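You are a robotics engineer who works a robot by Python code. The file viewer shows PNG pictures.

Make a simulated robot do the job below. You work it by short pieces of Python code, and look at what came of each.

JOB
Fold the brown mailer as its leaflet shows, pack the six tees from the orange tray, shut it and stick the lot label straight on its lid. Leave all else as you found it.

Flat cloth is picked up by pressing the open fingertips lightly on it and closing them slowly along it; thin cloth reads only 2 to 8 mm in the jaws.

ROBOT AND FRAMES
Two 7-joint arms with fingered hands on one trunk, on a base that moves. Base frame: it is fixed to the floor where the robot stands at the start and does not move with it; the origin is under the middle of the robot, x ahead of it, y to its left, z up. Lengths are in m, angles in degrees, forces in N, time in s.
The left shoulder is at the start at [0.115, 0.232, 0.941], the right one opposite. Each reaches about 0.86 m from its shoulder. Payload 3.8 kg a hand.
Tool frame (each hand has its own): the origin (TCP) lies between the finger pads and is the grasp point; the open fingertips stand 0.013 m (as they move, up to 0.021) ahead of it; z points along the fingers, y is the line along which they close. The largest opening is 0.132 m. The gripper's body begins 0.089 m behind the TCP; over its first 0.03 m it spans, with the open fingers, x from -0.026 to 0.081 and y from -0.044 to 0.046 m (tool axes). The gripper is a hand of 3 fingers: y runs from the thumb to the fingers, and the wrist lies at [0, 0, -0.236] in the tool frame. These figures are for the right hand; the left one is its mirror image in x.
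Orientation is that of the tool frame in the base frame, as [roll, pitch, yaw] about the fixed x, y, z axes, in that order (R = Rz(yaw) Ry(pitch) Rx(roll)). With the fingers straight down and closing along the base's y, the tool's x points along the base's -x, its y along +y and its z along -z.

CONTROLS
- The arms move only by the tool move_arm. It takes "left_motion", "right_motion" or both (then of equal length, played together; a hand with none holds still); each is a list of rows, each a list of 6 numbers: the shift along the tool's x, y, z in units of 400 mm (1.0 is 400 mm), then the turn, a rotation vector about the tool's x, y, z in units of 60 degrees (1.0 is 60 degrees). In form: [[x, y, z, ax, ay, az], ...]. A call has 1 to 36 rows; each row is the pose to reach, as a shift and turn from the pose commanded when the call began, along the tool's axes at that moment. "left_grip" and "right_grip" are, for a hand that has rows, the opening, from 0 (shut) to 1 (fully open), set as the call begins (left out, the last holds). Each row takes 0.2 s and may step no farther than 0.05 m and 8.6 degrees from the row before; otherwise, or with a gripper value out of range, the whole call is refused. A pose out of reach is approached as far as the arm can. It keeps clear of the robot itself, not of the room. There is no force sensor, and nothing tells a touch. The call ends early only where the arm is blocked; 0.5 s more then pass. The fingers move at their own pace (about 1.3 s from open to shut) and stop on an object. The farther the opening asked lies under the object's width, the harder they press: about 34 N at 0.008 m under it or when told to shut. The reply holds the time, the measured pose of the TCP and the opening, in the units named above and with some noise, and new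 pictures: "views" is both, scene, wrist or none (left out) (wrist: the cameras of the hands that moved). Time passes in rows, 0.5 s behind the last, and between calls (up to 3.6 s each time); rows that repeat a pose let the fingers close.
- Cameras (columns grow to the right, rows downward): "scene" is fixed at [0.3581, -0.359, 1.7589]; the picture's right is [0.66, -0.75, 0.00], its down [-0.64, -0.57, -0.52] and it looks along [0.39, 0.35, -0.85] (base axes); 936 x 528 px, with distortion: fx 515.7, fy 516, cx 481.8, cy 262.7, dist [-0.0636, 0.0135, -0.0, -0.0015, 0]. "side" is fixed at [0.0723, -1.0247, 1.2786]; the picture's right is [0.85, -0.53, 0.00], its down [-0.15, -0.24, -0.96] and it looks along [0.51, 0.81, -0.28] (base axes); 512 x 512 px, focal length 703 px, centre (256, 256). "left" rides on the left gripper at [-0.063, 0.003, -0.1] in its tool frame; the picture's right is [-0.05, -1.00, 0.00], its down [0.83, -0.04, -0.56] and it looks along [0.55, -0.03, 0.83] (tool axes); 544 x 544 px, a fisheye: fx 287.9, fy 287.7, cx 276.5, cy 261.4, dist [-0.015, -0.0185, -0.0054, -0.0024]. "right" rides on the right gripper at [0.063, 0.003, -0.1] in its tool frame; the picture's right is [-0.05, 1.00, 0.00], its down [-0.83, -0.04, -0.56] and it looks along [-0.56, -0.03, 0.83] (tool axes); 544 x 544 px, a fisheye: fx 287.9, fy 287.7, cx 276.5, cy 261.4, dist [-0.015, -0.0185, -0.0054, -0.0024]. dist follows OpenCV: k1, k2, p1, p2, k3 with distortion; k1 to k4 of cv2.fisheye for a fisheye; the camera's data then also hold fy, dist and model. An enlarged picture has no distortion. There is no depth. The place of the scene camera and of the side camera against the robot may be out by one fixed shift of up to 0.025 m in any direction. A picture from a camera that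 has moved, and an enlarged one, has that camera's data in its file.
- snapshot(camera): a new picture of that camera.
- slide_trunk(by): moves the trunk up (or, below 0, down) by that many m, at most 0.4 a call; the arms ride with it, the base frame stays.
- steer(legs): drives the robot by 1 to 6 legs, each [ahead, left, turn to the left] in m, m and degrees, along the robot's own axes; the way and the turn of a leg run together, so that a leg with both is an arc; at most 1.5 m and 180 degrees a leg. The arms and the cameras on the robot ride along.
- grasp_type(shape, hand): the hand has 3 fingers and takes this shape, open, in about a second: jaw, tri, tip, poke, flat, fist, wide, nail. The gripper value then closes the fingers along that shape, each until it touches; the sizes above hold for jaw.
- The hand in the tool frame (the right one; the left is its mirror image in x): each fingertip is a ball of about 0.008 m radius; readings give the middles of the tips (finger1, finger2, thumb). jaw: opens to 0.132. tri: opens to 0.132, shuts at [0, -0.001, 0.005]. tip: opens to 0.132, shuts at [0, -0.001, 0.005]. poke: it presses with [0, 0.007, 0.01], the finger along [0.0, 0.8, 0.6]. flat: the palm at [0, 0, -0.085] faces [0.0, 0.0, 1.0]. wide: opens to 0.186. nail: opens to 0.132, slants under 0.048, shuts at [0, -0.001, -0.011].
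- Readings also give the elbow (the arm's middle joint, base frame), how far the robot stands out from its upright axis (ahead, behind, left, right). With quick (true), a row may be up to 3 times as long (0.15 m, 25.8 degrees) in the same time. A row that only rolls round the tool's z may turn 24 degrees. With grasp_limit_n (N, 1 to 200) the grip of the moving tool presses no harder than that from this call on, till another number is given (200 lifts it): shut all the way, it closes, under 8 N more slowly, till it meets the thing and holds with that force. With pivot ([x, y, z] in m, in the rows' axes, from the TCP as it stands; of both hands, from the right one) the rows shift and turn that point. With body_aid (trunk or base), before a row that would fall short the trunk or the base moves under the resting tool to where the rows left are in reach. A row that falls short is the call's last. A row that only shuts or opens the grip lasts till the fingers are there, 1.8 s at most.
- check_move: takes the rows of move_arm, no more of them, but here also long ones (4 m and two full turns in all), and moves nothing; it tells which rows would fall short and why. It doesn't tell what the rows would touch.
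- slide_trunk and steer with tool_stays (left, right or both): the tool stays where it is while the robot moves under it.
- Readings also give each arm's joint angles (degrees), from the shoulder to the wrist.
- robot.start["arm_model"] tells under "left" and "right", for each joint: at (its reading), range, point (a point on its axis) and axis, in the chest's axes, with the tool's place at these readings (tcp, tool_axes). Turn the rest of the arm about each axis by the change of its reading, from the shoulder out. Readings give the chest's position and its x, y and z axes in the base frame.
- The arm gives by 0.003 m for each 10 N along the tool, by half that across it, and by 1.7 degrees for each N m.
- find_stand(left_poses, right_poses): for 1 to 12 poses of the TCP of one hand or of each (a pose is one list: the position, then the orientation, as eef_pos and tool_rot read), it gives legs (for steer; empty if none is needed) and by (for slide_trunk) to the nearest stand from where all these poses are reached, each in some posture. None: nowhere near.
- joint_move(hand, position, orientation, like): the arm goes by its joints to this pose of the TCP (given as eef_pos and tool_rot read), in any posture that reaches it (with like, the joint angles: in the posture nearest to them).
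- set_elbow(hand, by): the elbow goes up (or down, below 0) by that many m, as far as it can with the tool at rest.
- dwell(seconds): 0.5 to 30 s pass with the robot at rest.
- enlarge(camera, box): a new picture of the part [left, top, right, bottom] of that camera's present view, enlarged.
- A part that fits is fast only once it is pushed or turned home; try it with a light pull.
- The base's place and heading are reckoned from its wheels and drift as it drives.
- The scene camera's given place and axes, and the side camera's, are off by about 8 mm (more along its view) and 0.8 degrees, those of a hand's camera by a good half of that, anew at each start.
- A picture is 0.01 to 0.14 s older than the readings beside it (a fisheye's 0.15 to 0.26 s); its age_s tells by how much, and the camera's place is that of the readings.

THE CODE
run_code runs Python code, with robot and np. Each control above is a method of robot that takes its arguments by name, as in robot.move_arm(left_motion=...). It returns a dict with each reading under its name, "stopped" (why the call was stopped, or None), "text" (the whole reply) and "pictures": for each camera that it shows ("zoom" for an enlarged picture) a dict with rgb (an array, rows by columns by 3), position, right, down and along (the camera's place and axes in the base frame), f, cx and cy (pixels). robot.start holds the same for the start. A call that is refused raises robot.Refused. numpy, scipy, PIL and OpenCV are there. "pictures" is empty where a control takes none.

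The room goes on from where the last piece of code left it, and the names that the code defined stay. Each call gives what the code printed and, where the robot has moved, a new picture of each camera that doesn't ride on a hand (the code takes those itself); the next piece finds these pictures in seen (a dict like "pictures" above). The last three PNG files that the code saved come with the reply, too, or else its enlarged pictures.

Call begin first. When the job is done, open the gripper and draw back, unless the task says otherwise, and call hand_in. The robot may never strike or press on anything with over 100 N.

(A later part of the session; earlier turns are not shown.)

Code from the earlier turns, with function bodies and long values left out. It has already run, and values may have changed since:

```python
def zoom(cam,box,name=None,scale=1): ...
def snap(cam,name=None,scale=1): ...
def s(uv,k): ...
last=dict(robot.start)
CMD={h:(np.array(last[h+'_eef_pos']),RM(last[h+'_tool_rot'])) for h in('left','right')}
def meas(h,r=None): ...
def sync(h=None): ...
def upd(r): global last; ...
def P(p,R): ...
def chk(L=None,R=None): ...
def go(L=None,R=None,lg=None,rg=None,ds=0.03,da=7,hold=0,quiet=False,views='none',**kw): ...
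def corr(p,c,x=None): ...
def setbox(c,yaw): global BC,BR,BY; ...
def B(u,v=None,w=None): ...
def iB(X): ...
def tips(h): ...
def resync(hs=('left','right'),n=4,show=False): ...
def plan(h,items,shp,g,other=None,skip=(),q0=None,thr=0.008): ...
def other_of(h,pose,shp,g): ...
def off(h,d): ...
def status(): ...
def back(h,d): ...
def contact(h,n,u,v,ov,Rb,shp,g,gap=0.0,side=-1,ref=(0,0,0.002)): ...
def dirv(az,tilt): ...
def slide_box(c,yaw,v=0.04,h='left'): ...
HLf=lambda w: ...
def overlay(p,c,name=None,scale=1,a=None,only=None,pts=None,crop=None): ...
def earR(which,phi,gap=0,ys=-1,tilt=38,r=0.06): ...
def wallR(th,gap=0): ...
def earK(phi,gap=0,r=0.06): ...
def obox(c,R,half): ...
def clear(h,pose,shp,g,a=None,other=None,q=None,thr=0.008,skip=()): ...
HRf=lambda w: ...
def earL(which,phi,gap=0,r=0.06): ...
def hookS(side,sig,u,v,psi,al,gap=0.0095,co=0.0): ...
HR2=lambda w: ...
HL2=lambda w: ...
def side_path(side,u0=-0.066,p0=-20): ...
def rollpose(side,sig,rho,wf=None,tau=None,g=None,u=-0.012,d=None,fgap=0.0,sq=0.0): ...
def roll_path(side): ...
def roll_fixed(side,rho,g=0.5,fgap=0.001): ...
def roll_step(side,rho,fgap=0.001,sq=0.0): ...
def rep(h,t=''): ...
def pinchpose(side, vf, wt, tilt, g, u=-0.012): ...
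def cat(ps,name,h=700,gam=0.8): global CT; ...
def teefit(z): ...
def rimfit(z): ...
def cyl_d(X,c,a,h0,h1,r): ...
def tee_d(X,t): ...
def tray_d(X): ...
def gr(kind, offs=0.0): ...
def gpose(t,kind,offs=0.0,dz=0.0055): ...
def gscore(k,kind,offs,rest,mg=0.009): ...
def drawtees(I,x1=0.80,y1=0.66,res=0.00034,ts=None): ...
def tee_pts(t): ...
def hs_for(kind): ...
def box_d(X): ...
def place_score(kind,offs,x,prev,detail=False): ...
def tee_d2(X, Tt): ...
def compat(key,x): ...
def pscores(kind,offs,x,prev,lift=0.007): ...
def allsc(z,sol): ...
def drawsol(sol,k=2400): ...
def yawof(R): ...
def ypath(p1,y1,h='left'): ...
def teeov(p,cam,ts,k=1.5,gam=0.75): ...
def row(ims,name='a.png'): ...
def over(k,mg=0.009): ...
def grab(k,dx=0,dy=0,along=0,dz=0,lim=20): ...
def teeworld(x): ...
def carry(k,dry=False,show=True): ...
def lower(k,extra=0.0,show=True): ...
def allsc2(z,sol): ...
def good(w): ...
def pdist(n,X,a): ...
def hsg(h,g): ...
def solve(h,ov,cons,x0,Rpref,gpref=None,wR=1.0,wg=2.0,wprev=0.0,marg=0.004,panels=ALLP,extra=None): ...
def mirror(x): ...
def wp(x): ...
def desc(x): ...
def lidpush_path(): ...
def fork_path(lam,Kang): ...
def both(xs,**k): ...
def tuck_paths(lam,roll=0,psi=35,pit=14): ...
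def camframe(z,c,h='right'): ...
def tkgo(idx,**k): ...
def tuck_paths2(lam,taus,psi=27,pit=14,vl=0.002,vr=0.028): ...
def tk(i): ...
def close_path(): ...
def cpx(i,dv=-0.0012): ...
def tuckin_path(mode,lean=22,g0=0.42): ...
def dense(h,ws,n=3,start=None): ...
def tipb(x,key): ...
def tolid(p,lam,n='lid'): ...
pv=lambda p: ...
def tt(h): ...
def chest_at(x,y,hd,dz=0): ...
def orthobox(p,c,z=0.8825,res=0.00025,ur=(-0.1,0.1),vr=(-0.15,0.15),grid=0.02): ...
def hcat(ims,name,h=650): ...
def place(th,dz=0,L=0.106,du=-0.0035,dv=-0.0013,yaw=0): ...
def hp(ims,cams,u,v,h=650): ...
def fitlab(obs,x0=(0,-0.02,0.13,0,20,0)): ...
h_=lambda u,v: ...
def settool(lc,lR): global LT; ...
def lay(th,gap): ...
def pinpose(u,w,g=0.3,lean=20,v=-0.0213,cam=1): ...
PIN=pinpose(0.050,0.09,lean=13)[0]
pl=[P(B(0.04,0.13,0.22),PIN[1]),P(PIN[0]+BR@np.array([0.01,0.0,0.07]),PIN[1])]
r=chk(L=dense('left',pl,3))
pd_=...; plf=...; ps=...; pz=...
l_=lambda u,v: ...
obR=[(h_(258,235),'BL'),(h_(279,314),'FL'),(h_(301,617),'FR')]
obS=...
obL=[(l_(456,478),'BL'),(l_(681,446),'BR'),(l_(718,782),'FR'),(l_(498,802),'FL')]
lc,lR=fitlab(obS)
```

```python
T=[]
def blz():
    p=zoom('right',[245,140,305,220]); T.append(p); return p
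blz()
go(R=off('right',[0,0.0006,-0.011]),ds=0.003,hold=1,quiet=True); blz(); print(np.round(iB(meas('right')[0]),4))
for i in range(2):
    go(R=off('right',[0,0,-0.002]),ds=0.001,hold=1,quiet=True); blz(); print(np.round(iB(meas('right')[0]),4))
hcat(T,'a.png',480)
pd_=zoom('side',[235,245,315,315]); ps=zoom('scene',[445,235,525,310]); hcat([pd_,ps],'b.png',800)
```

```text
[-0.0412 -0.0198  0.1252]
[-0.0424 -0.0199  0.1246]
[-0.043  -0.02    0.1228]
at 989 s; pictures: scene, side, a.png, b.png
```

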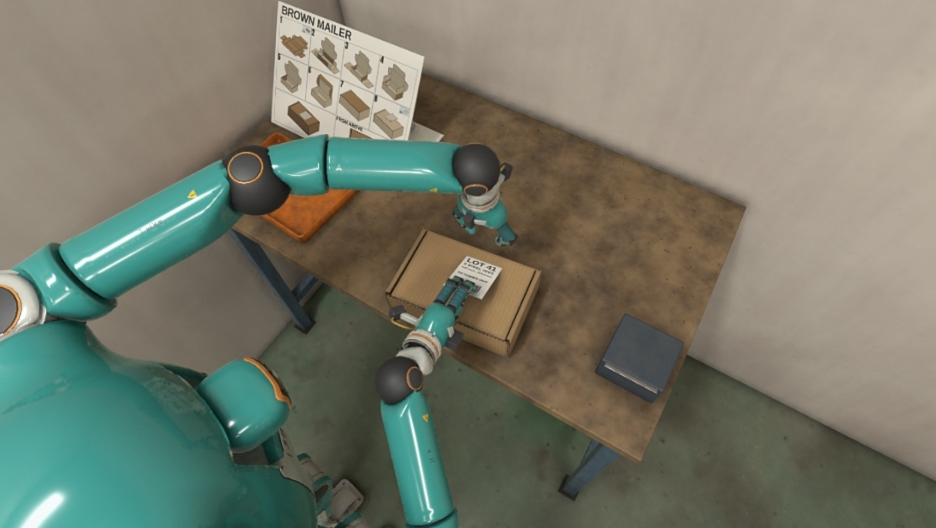

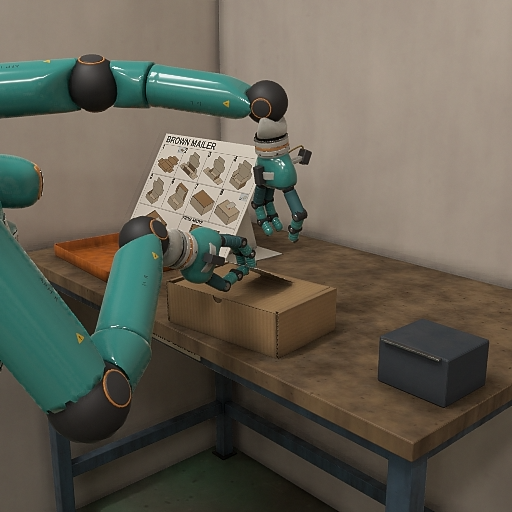

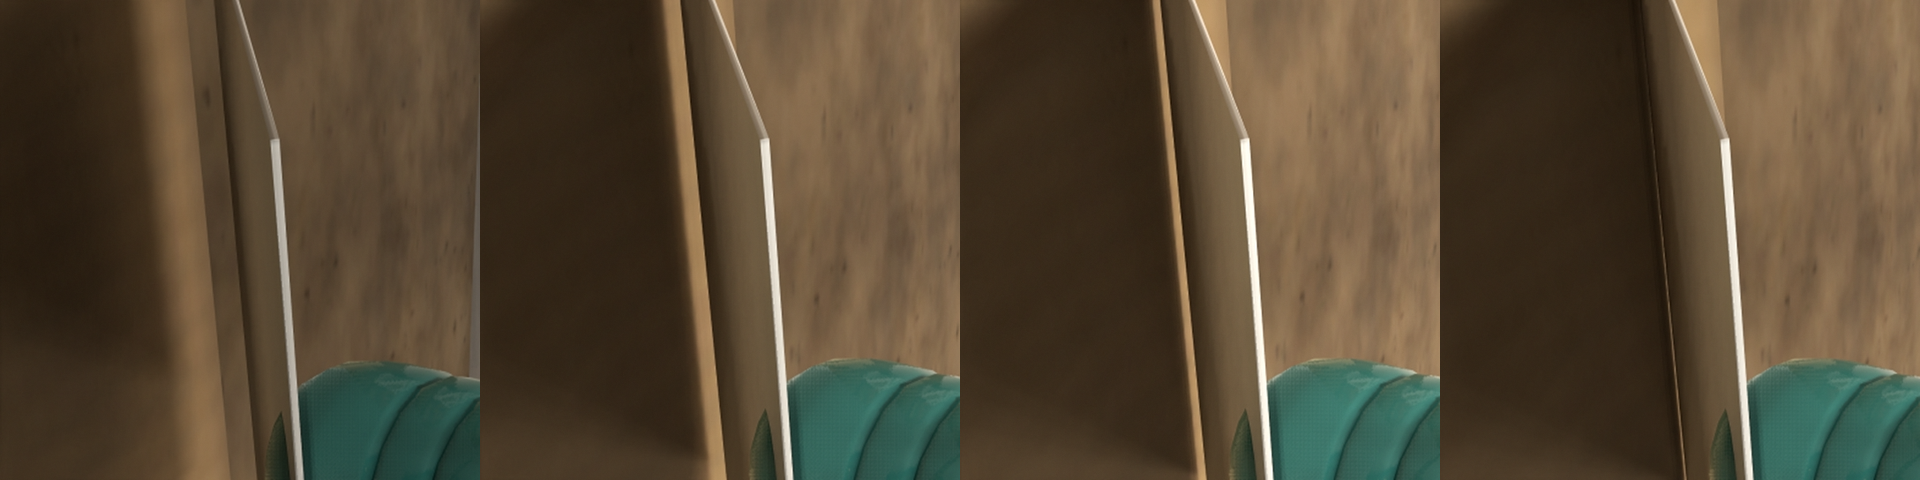

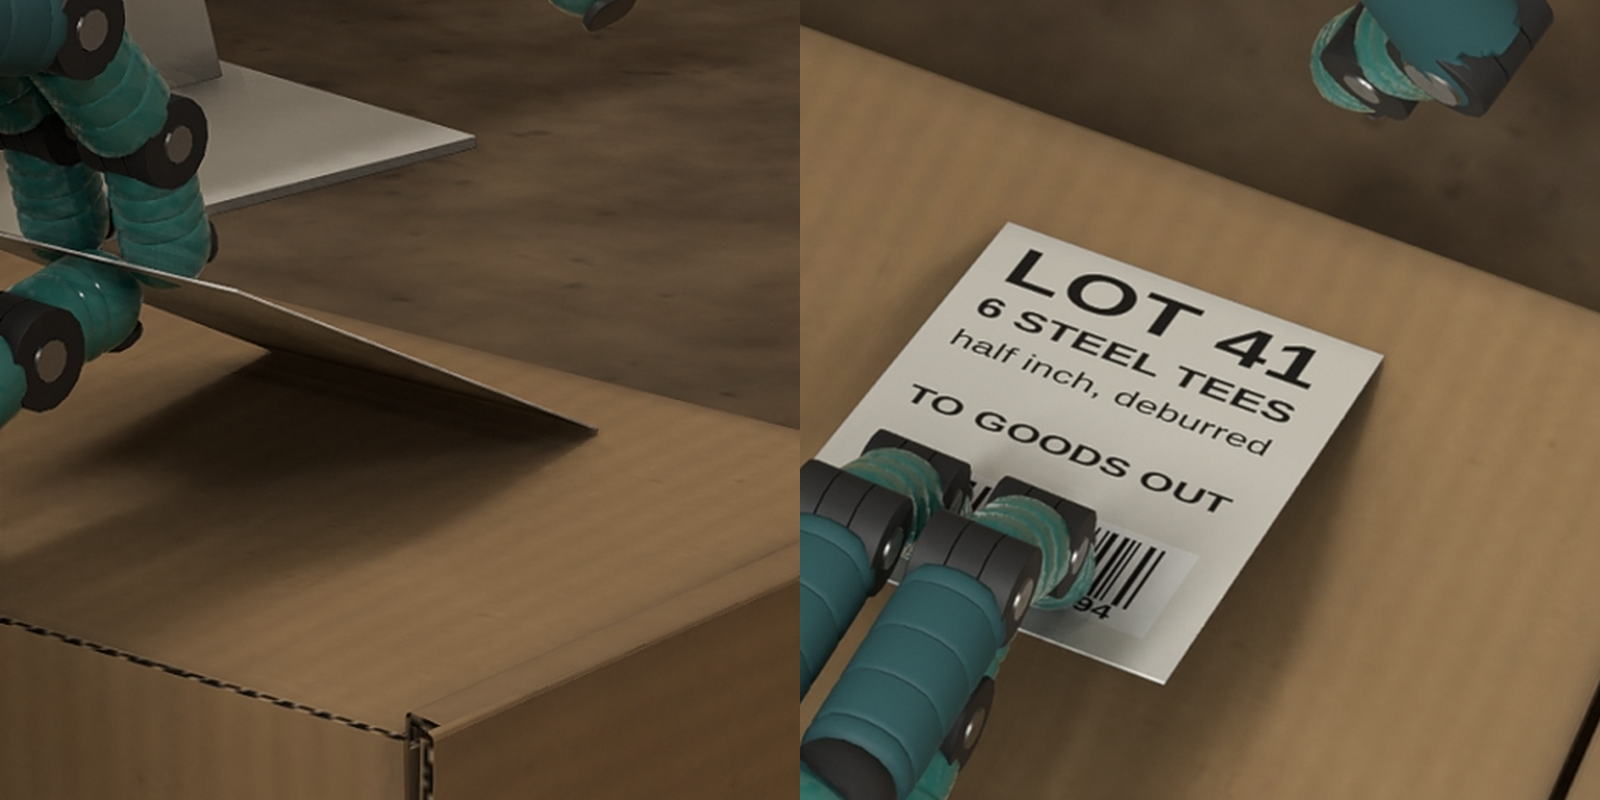

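```python
go(L=P(PIN[0]+BR@np.array([0.004,0,0.02]),PIN[1]),ds=0.012,quiet=True); resync(('left',),3)
go(L=P(PIN[0]+BR@np.array([0,0,0.004]),PIN[1]),ds=0.004,hold=2)
print(np.round(iB(tips('left')),4))
def v3(name='a.png'):
    global pz,ps,pd_,plf
    plf=zoom('left',[170,170,400,400]); pz=zoom('right',[190,80,390,300]); pd_=zoom('side',[220,235,320,325]); hcat([plf,pz,pd_],name)
v3()
```

```text
resync left [-3.4 -1.4 -0.5] 0.28
L box [ 0.0561 -0.0216  0.0998] err [ 1.2 -0.1  0. ] 0.3 w 0.0407 J [ 98  15 -93  42 -87  73 -34] elb [0.51 0.16 1.19]
R box [-0.043  -0.0202  0.1226] err [-0.1  0.6  1. ] 0.1 w 0.0 J [ 30  20 -39 116  -8 -62  41] elb [ 0.3  -0.33  0.91]
[[ 0.0738  0.0026  0.0993]
 [ 0.0517  0.0077  0.0939]
 [ 0.0509 -0.0505  0.0941]]
at 993 s; pictures: scene, side, a.png
```

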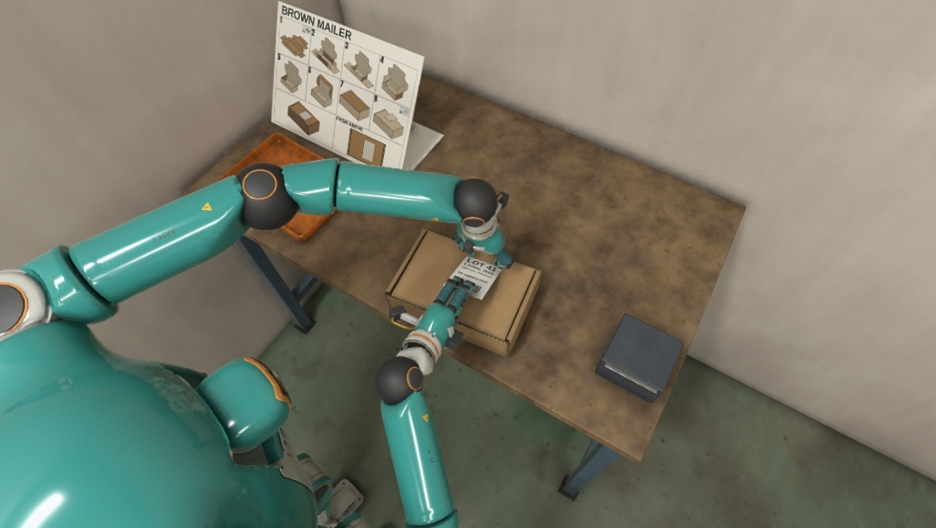

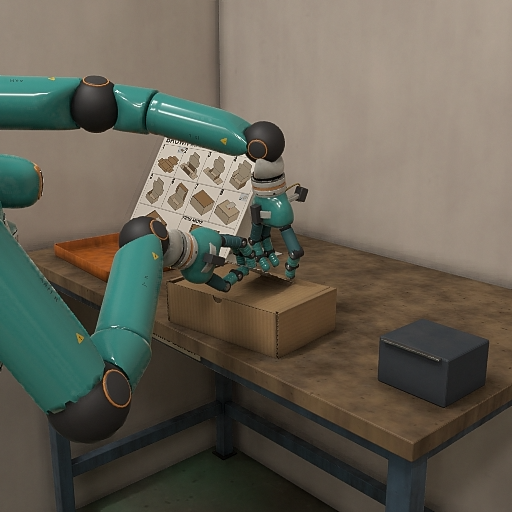

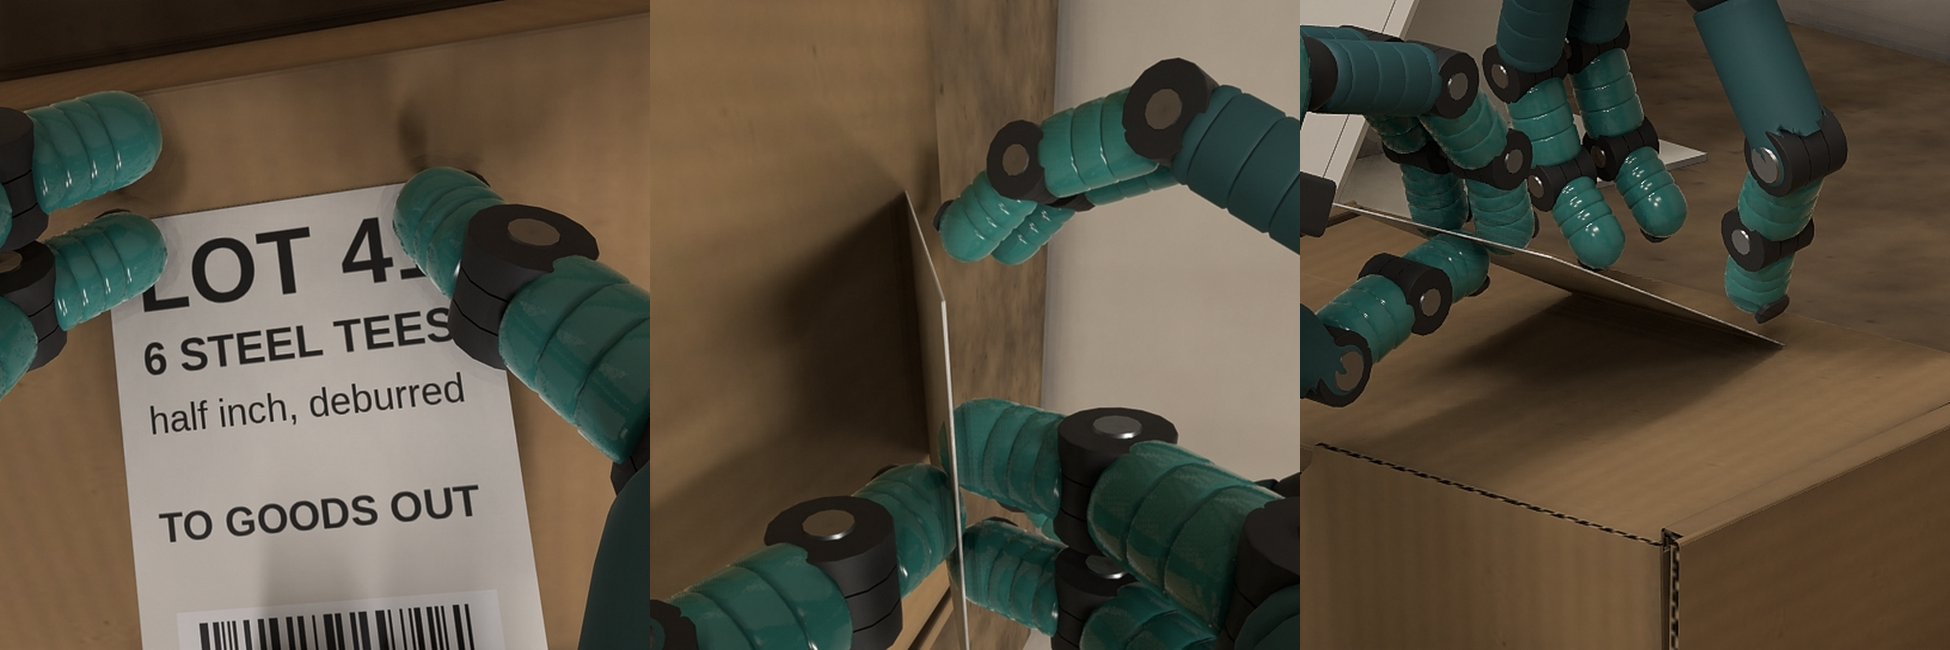

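```python
go(L=off('left',[-0.003,0,0.0]),lg=0.22,ds=0.002,hold=2,quiet=True)
print(np.round(iB(tips('left')),4))
go(L=off('left',[0,0,-0.0055]),ds=0.001,hold=2)
print(np.round(iB(tips('left')),4)); v3()
```

```text
[[ 0.0701 -0.0002  0.1   ]
 [ 0.0476  0.0038  0.0952]
 [ 0.0492 -0.044   0.0947]]
L box [ 0.0537 -0.0208  0.0965] err [1.7 0.8 2.2] 0.5 w 0.0287 J [ 98  15 -93  44 -88  72 -33] elb [0.51 0.16 1.19]
R box [-0.0434 -0.0201  0.1223] err [-0.4  0.8  0.6] 0.1 w 0.0 J [ 30  20 -39 116  -8 -62  41] elb [ 0.3  -0.33  0.9 ]
[[ 0.0714 -0.0002  0.0959]
 [ 0.0488  0.0038  0.091 ]
 [ 0.0505 -0.044   0.0907]]
at 996 s; pictures: scene, side, a.png
```

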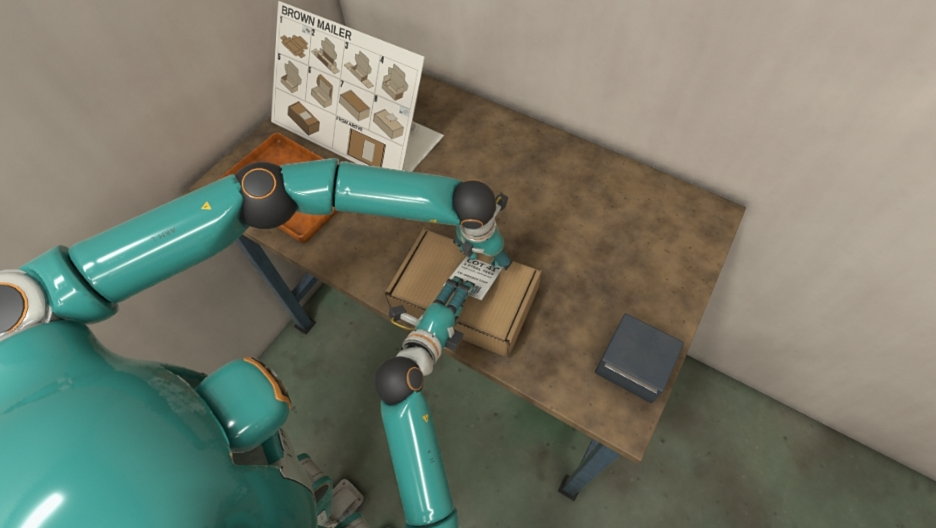

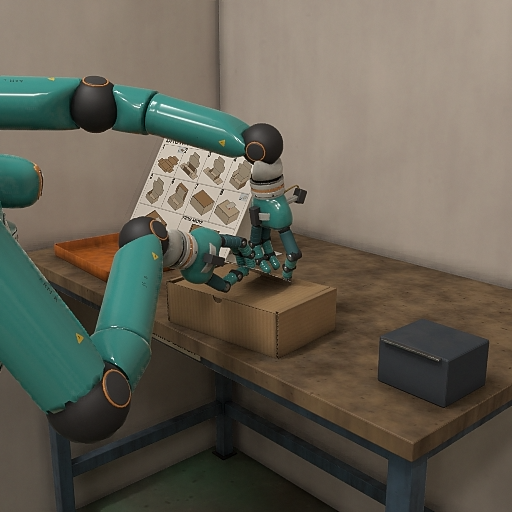

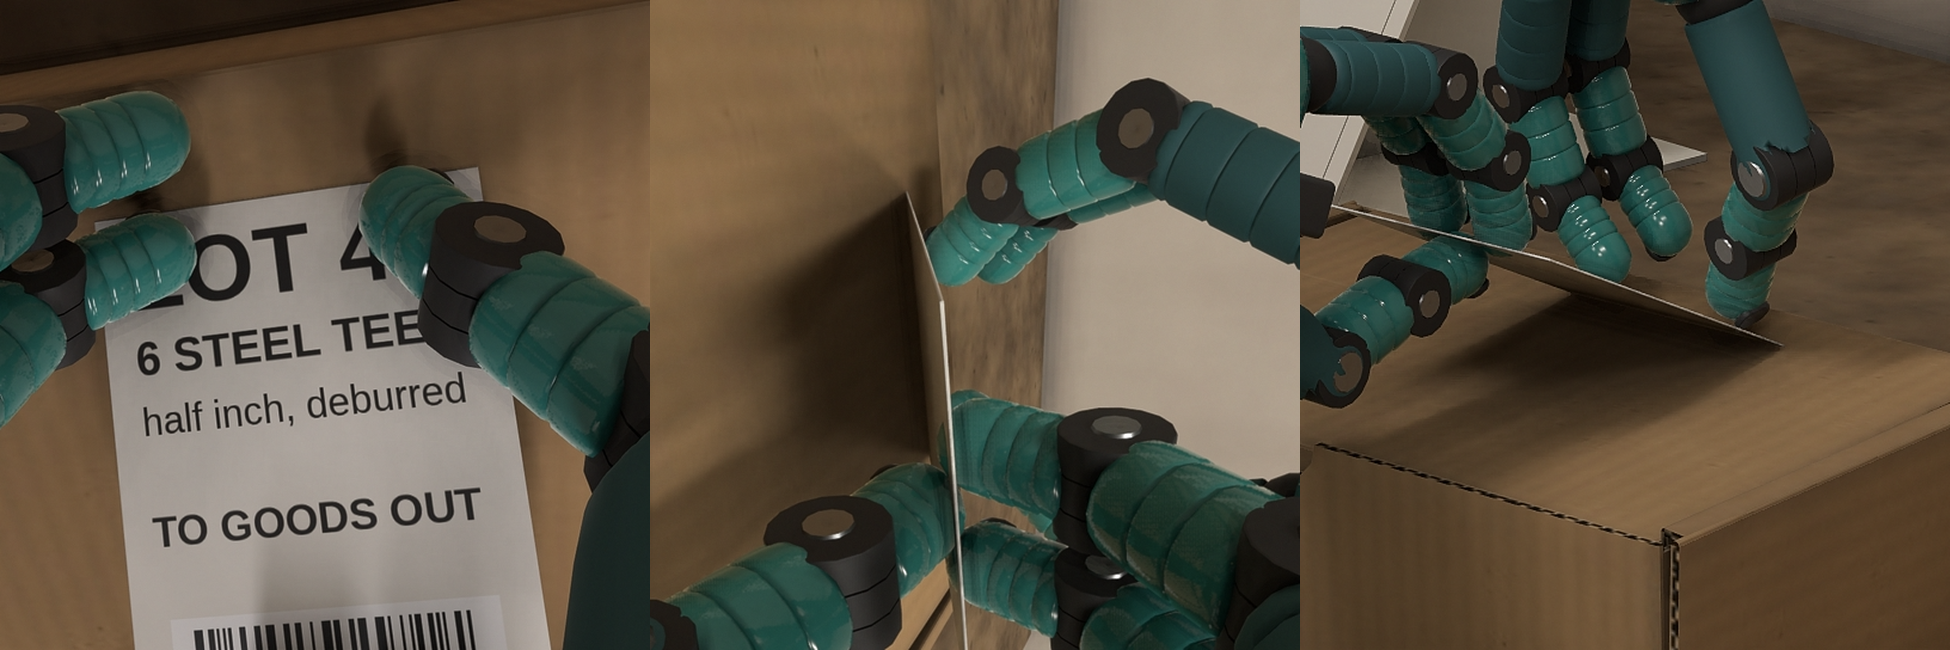

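```python
go(L=off('left',[0,0,-0.0018]),ds=0.001,hold=2)
print(np.round(iB(tips('left')),4)); v3('a.png')
```

```text
L box [ 0.0552 -0.0213  0.0952] err [3.2 0.2 2.7] 0.5 w 0.0295 J [ 98  15 -93  43 -88  72 -33] elb [0.51 0.16 1.19]
R box [-0.0435 -0.0201  0.1223] err [-0.5  0.8  0.6] 0.1 w 0.0 J [ 30  20 -39 116  -8 -62  41] elb [ 0.3  -0.33  0.9 ]
[[ 0.0729 -0.0008  0.0946]
 [ 0.0503  0.0032  0.0897]
 [ 0.052  -0.0446  0.0894]]
at 997 s; pictures: scene, side, a.png
```

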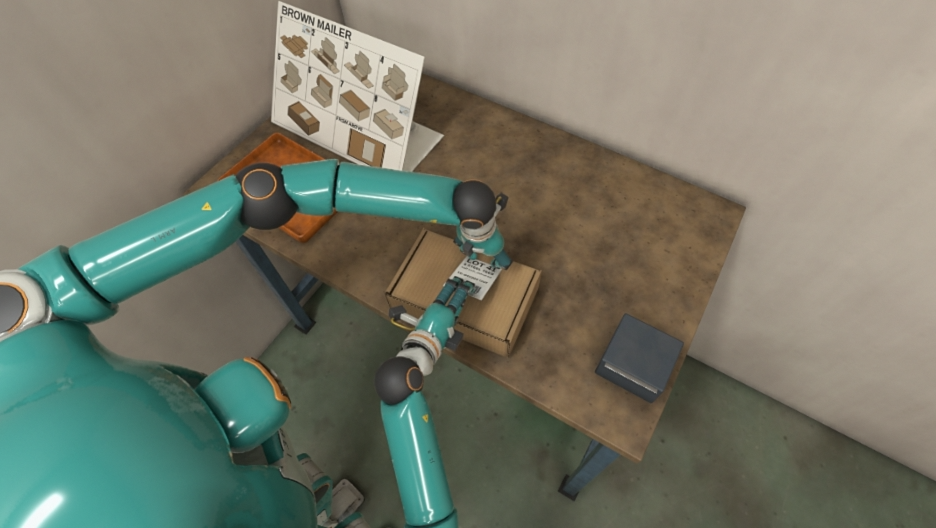

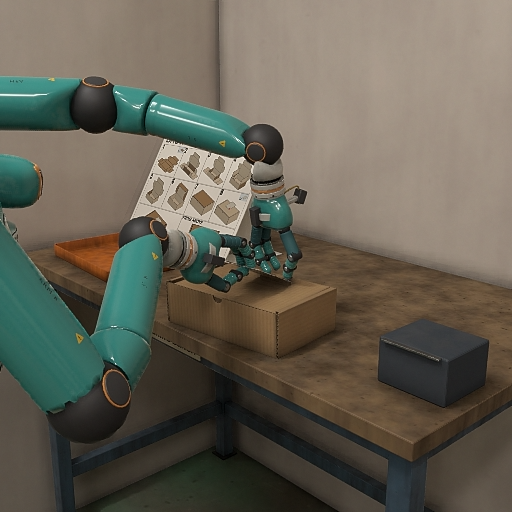

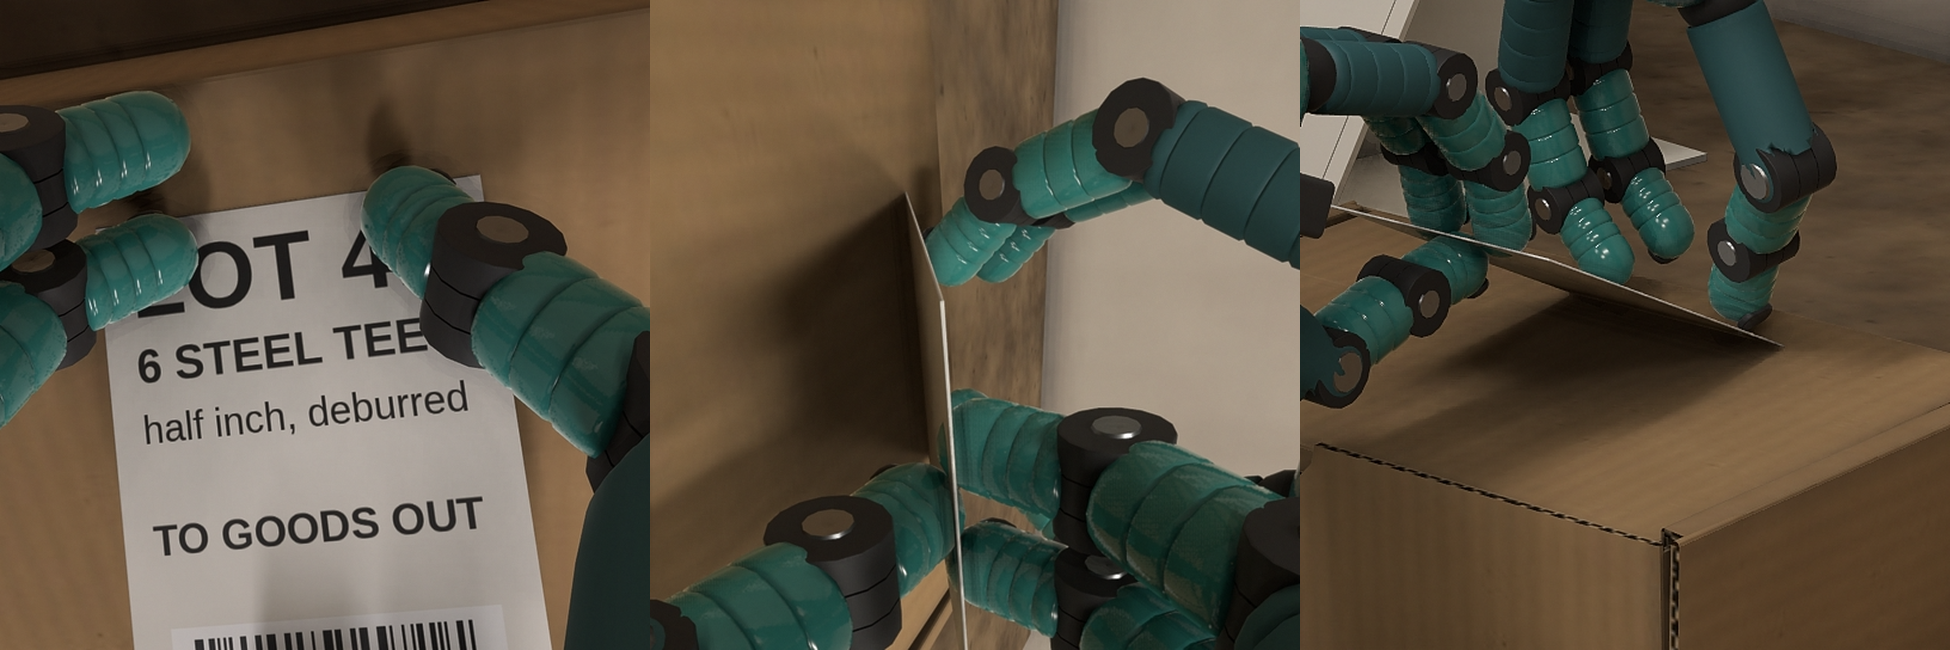

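```python
go(L=off('left',[-0.0028,0,-0.0005]),ds=0.001,hold=2)
print(np.round(iB(tips('left')),4)); v3('a.png')
go(rg=0.075,hold=3)
print(tt('right')); print(np.round(iB(tips('left')),4)); v3('b.png')
```

```text
L box [ 0.0528 -0.0208  0.0964] err [3.7 0.8 4.4] 0.8 w 0.0301 J [ 98  16 -94  45 -88  72 -31] elb [0.51 0.17 1.19]
R box [-0.0421 -0.0204  0.1231] err [0.8 0.5 1.4] 0.1 w 0.0 J [ 30  20 -39 116  -8 -62  41] elb [ 0.3  -0.33  0.9 ]
[[ 0.0705 -0.0002  0.0959]
 [ 0.048   0.0037  0.0908]
 [ 0.0484 -0.0441  0.0918]]
L box [ 0.0531 -0.0203  0.0962] err [4.  1.3 4.2] 0.8 w 0.0301 J [ 98  16 -94  46 -88  72 -31] elb [0.51 0.16 1.19]
R box [-0.0417 -0.0193  0.1228] err [1.3 1.6 1.1] 0.1 w 0.0092 J [ 30  20 -39 116  -8 -62  41] elb [ 0.3  -0.33  0.9 ]
[[ 11.8  12.9   5.2]
 [-12.7  10.3   5.1]
 [  0.6 -13.4   4.9]]
[[ 0.0708  0.0003  0.0957]
 [ 0.0476  0.0043  0.0894]
 [ 0.0486 -0.0435  0.0916]]
at 1001 s; pictures: scene, side, a.png, b.png
```

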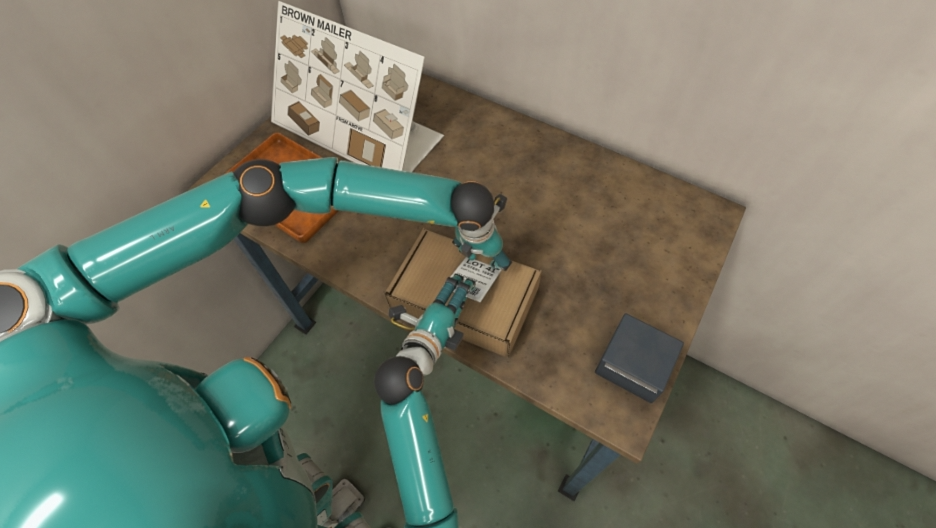

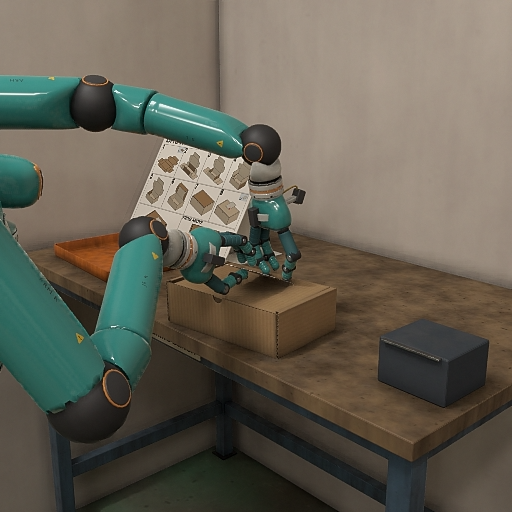

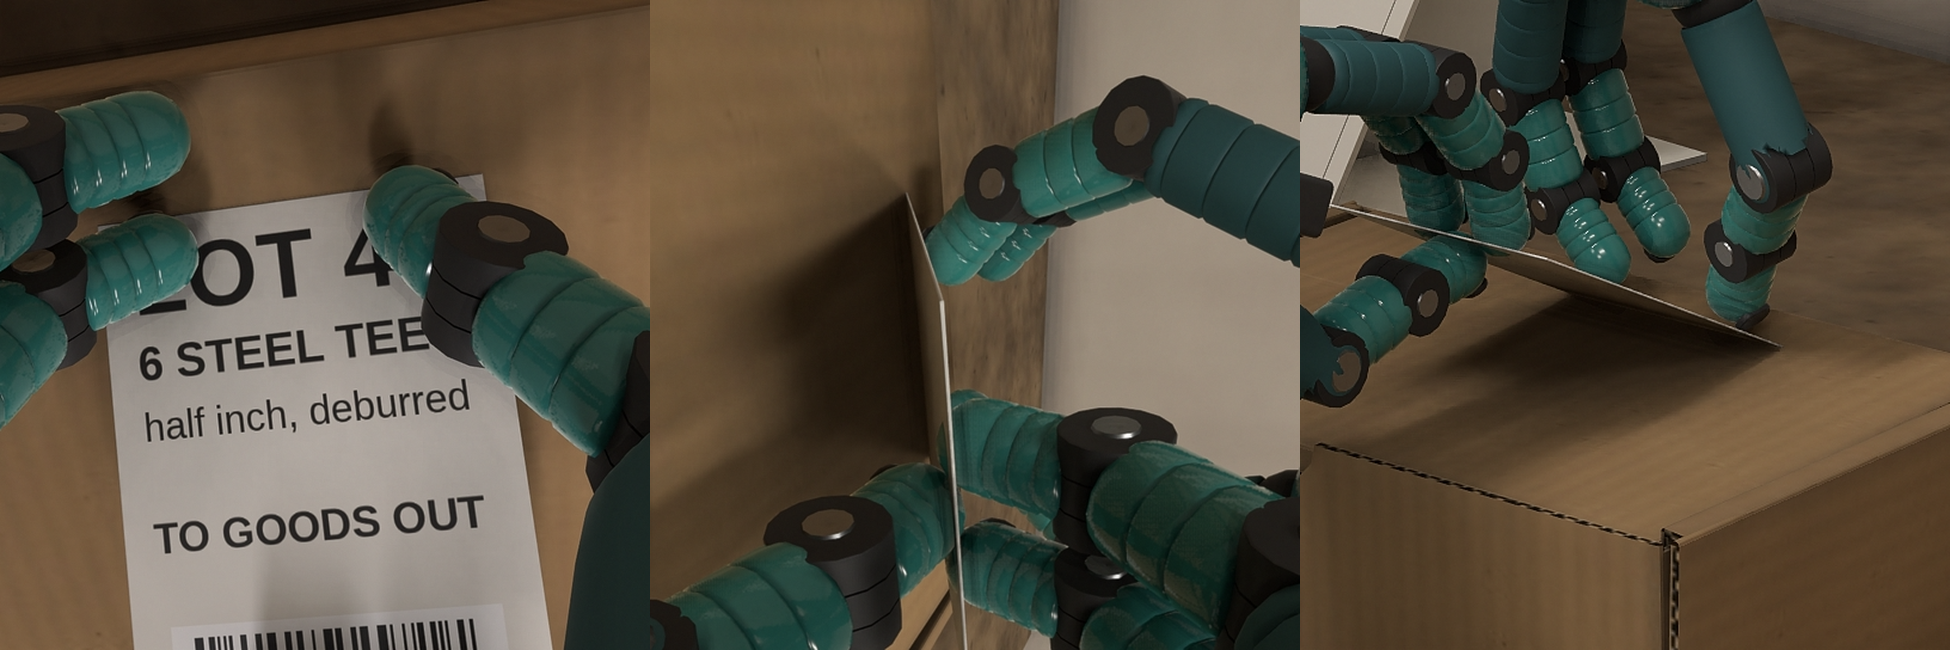

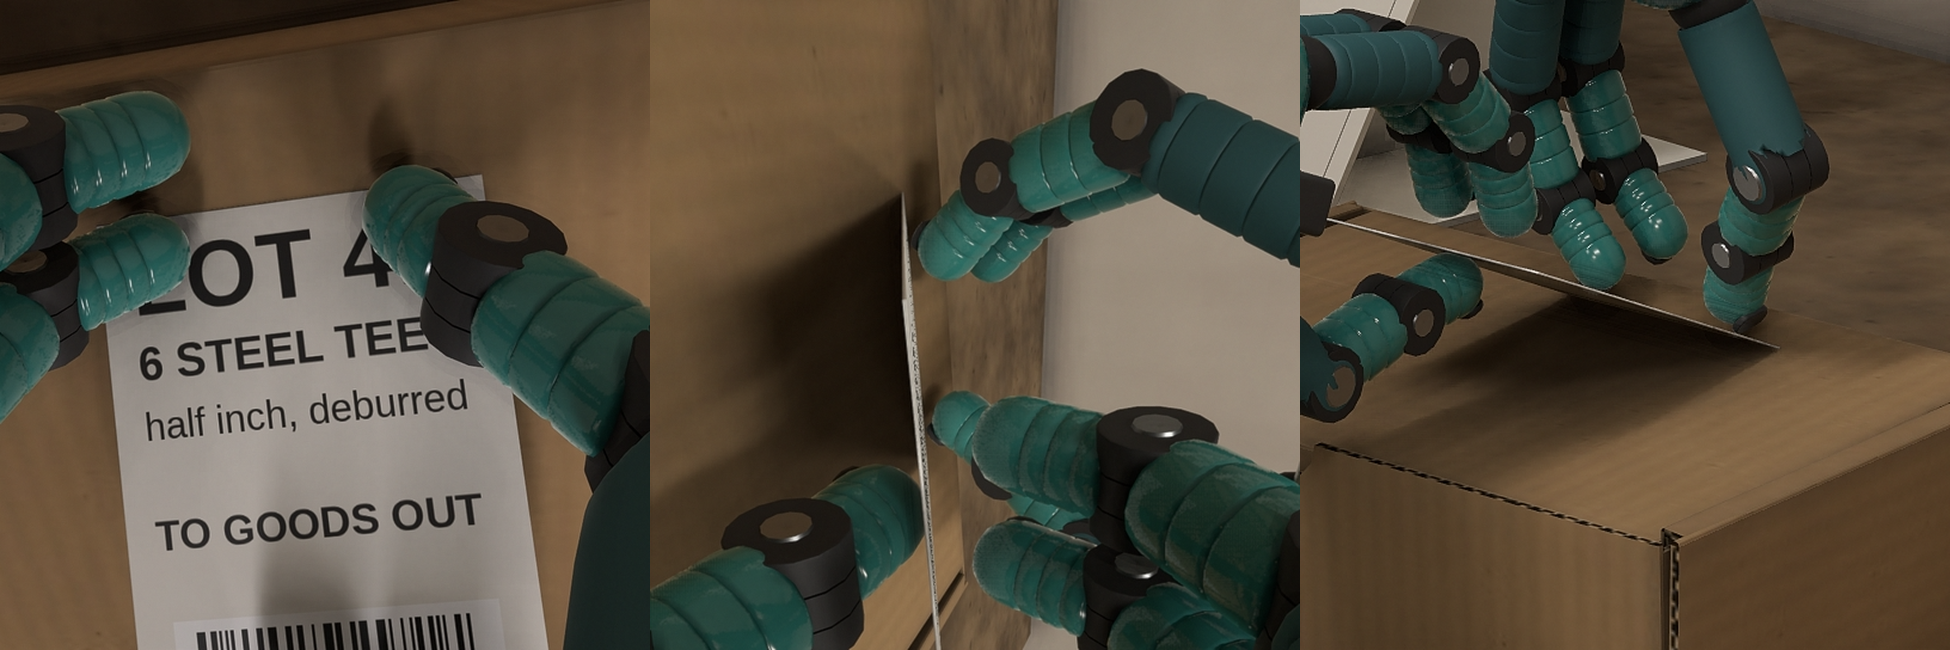

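```python
go(R=off('right',[-0.012,0,-0.002]),ds=0.0015,hold=1,quiet=True); v3('a.png')
go(R=off('right',[-0.018,0,0.0]),ds=0.0015,hold=2)
print(np.round(iB(tips('left')),4)); v3('b.png')
```

```text
L box [ 0.0523 -0.0212  0.0932] err [3.1 0.4 1.2] 0.7 w 0.0308 J [ 98  16 -94  46 -88  72 -31] elb [0.5  0.17 1.19]
R box [-0.0735 -0.0215  0.1207] err [-0.6 -0.6  1. ] 0.1 w 0.0105 J [ 25  21 -39 122 -10 -63  41] elb [ 0.28 -0.34  0.9 ]
[[ 0.0701 -0.0007  0.0926]
 [ 0.0474  0.004   0.0869]
 [ 0.0476 -0.0444  0.0886]]
at 1006 s; pictures: scene, side, a.png, b.png
```

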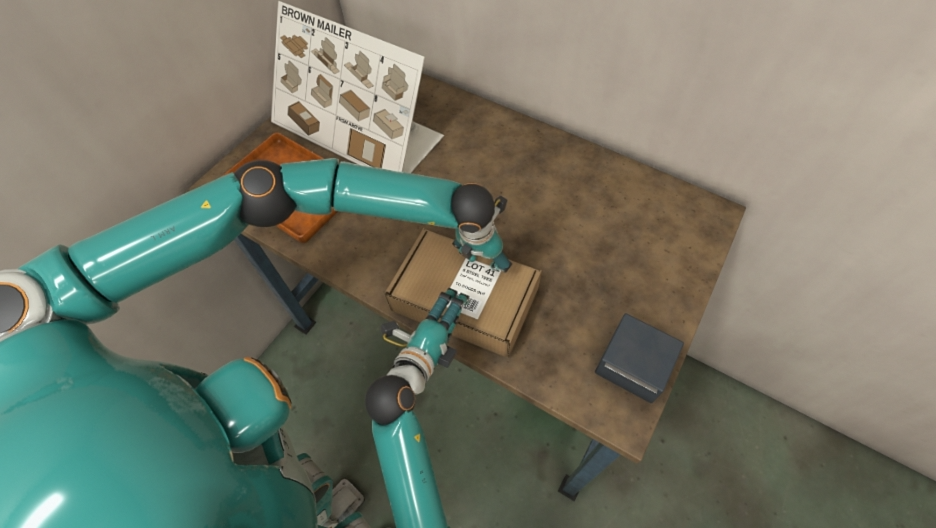

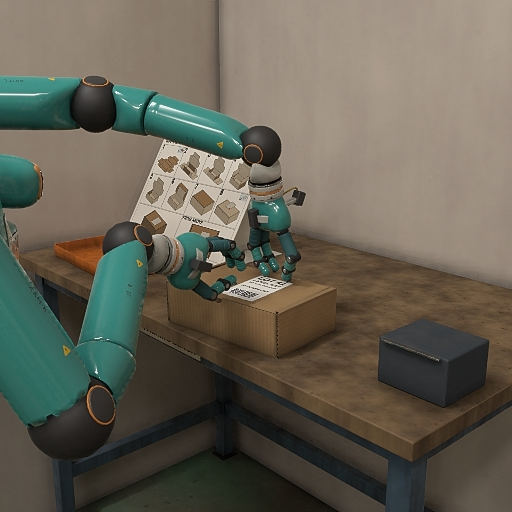

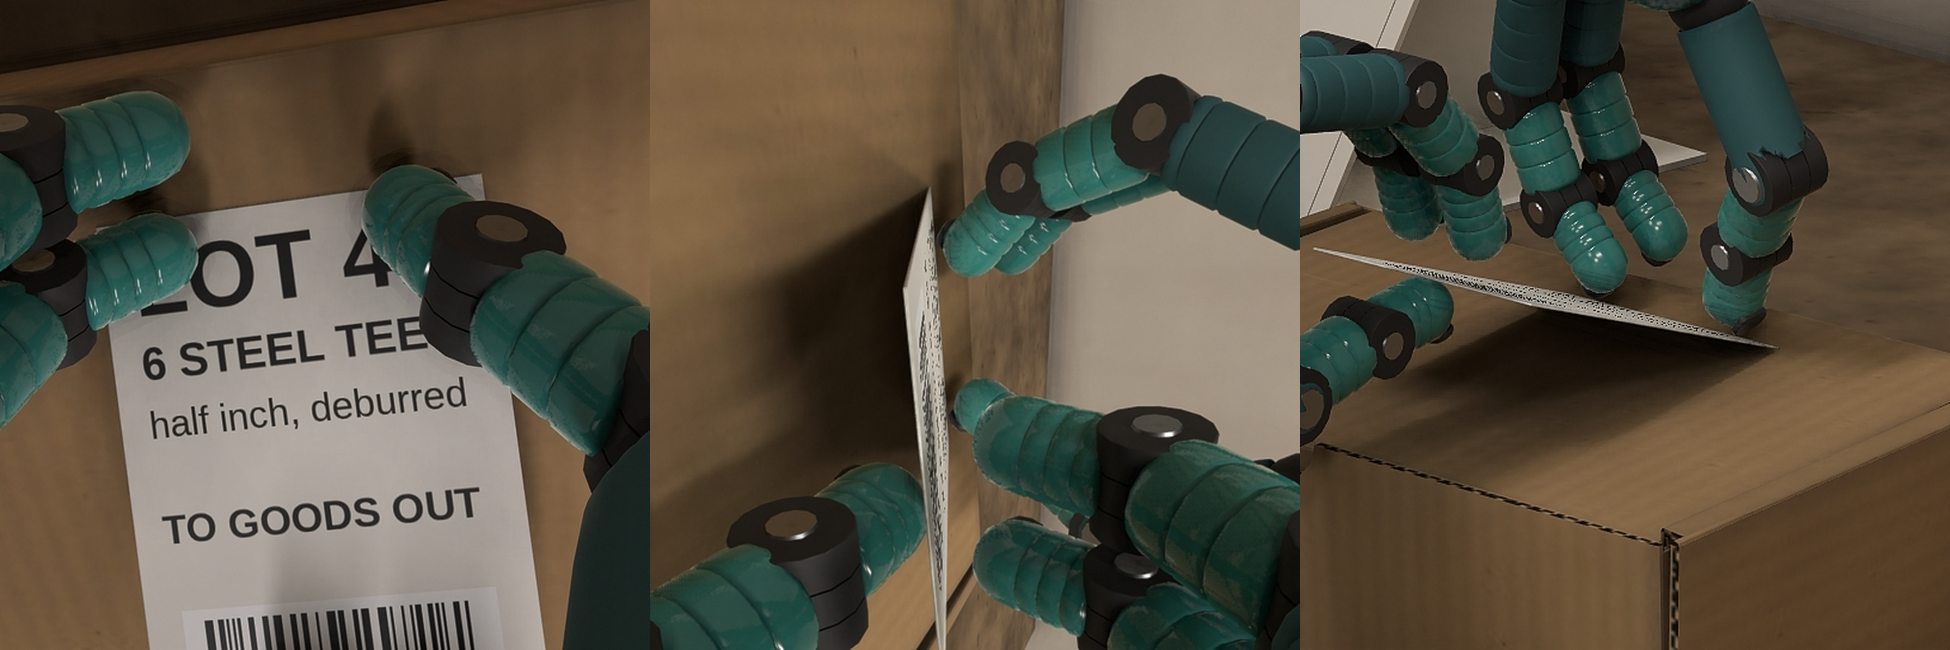

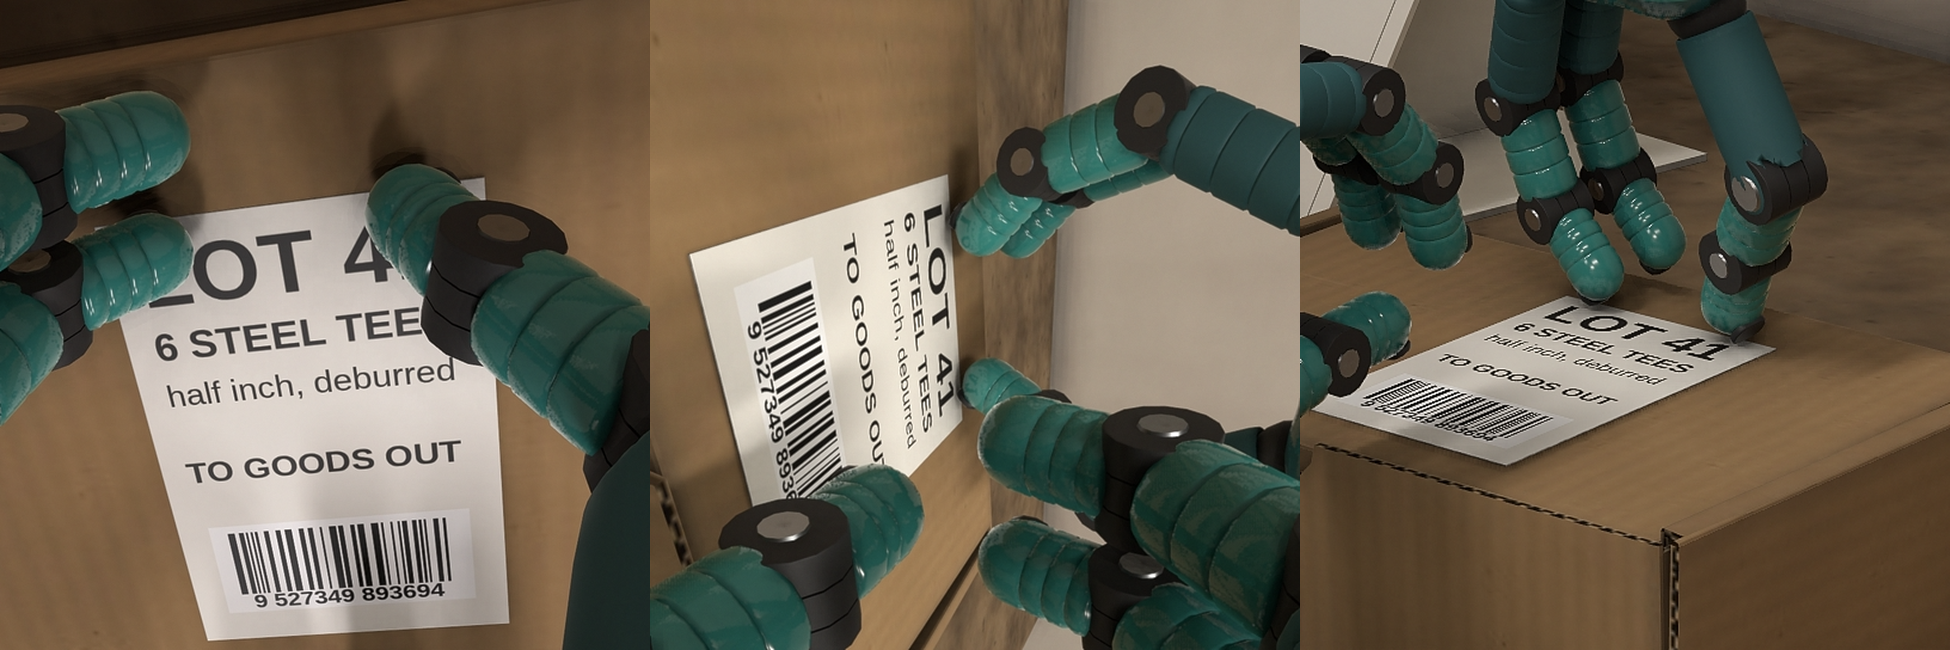

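```python
go(R=[off('right',[-0.04,-0.02,0.03]),off('right',[-0.06,-0.17,0.06])],rg=0.3,ds=0.02,quiet=True)
go(L=off('left',[0,0,0.012]),ds=0.003,quiet=True)
go(L=off('left',[0,0.03,0.06]),ds=0.015)
pbox=zoom('scene',[375,220,555,365]); orthobox(pbox,'scene',z=0.881).save('a.png')
```

```text
L box [0.0497 0.0089 0.1663] err [0.6 0.5 2.3] 0.3 w 0.03 J [104  26 -92  59 -86  77 -28] elb [0.51 0.21 1.24]
R box [-0.1352 -0.1892  0.1803] err [-2.2  1.7  0.7] 0.1 w 0.0401 J [ 17  51 -17 132  21 -53  37] elb [ 0.22 -0.49  0.98]
at 1012 s; pictures: scene, side, a.png
```

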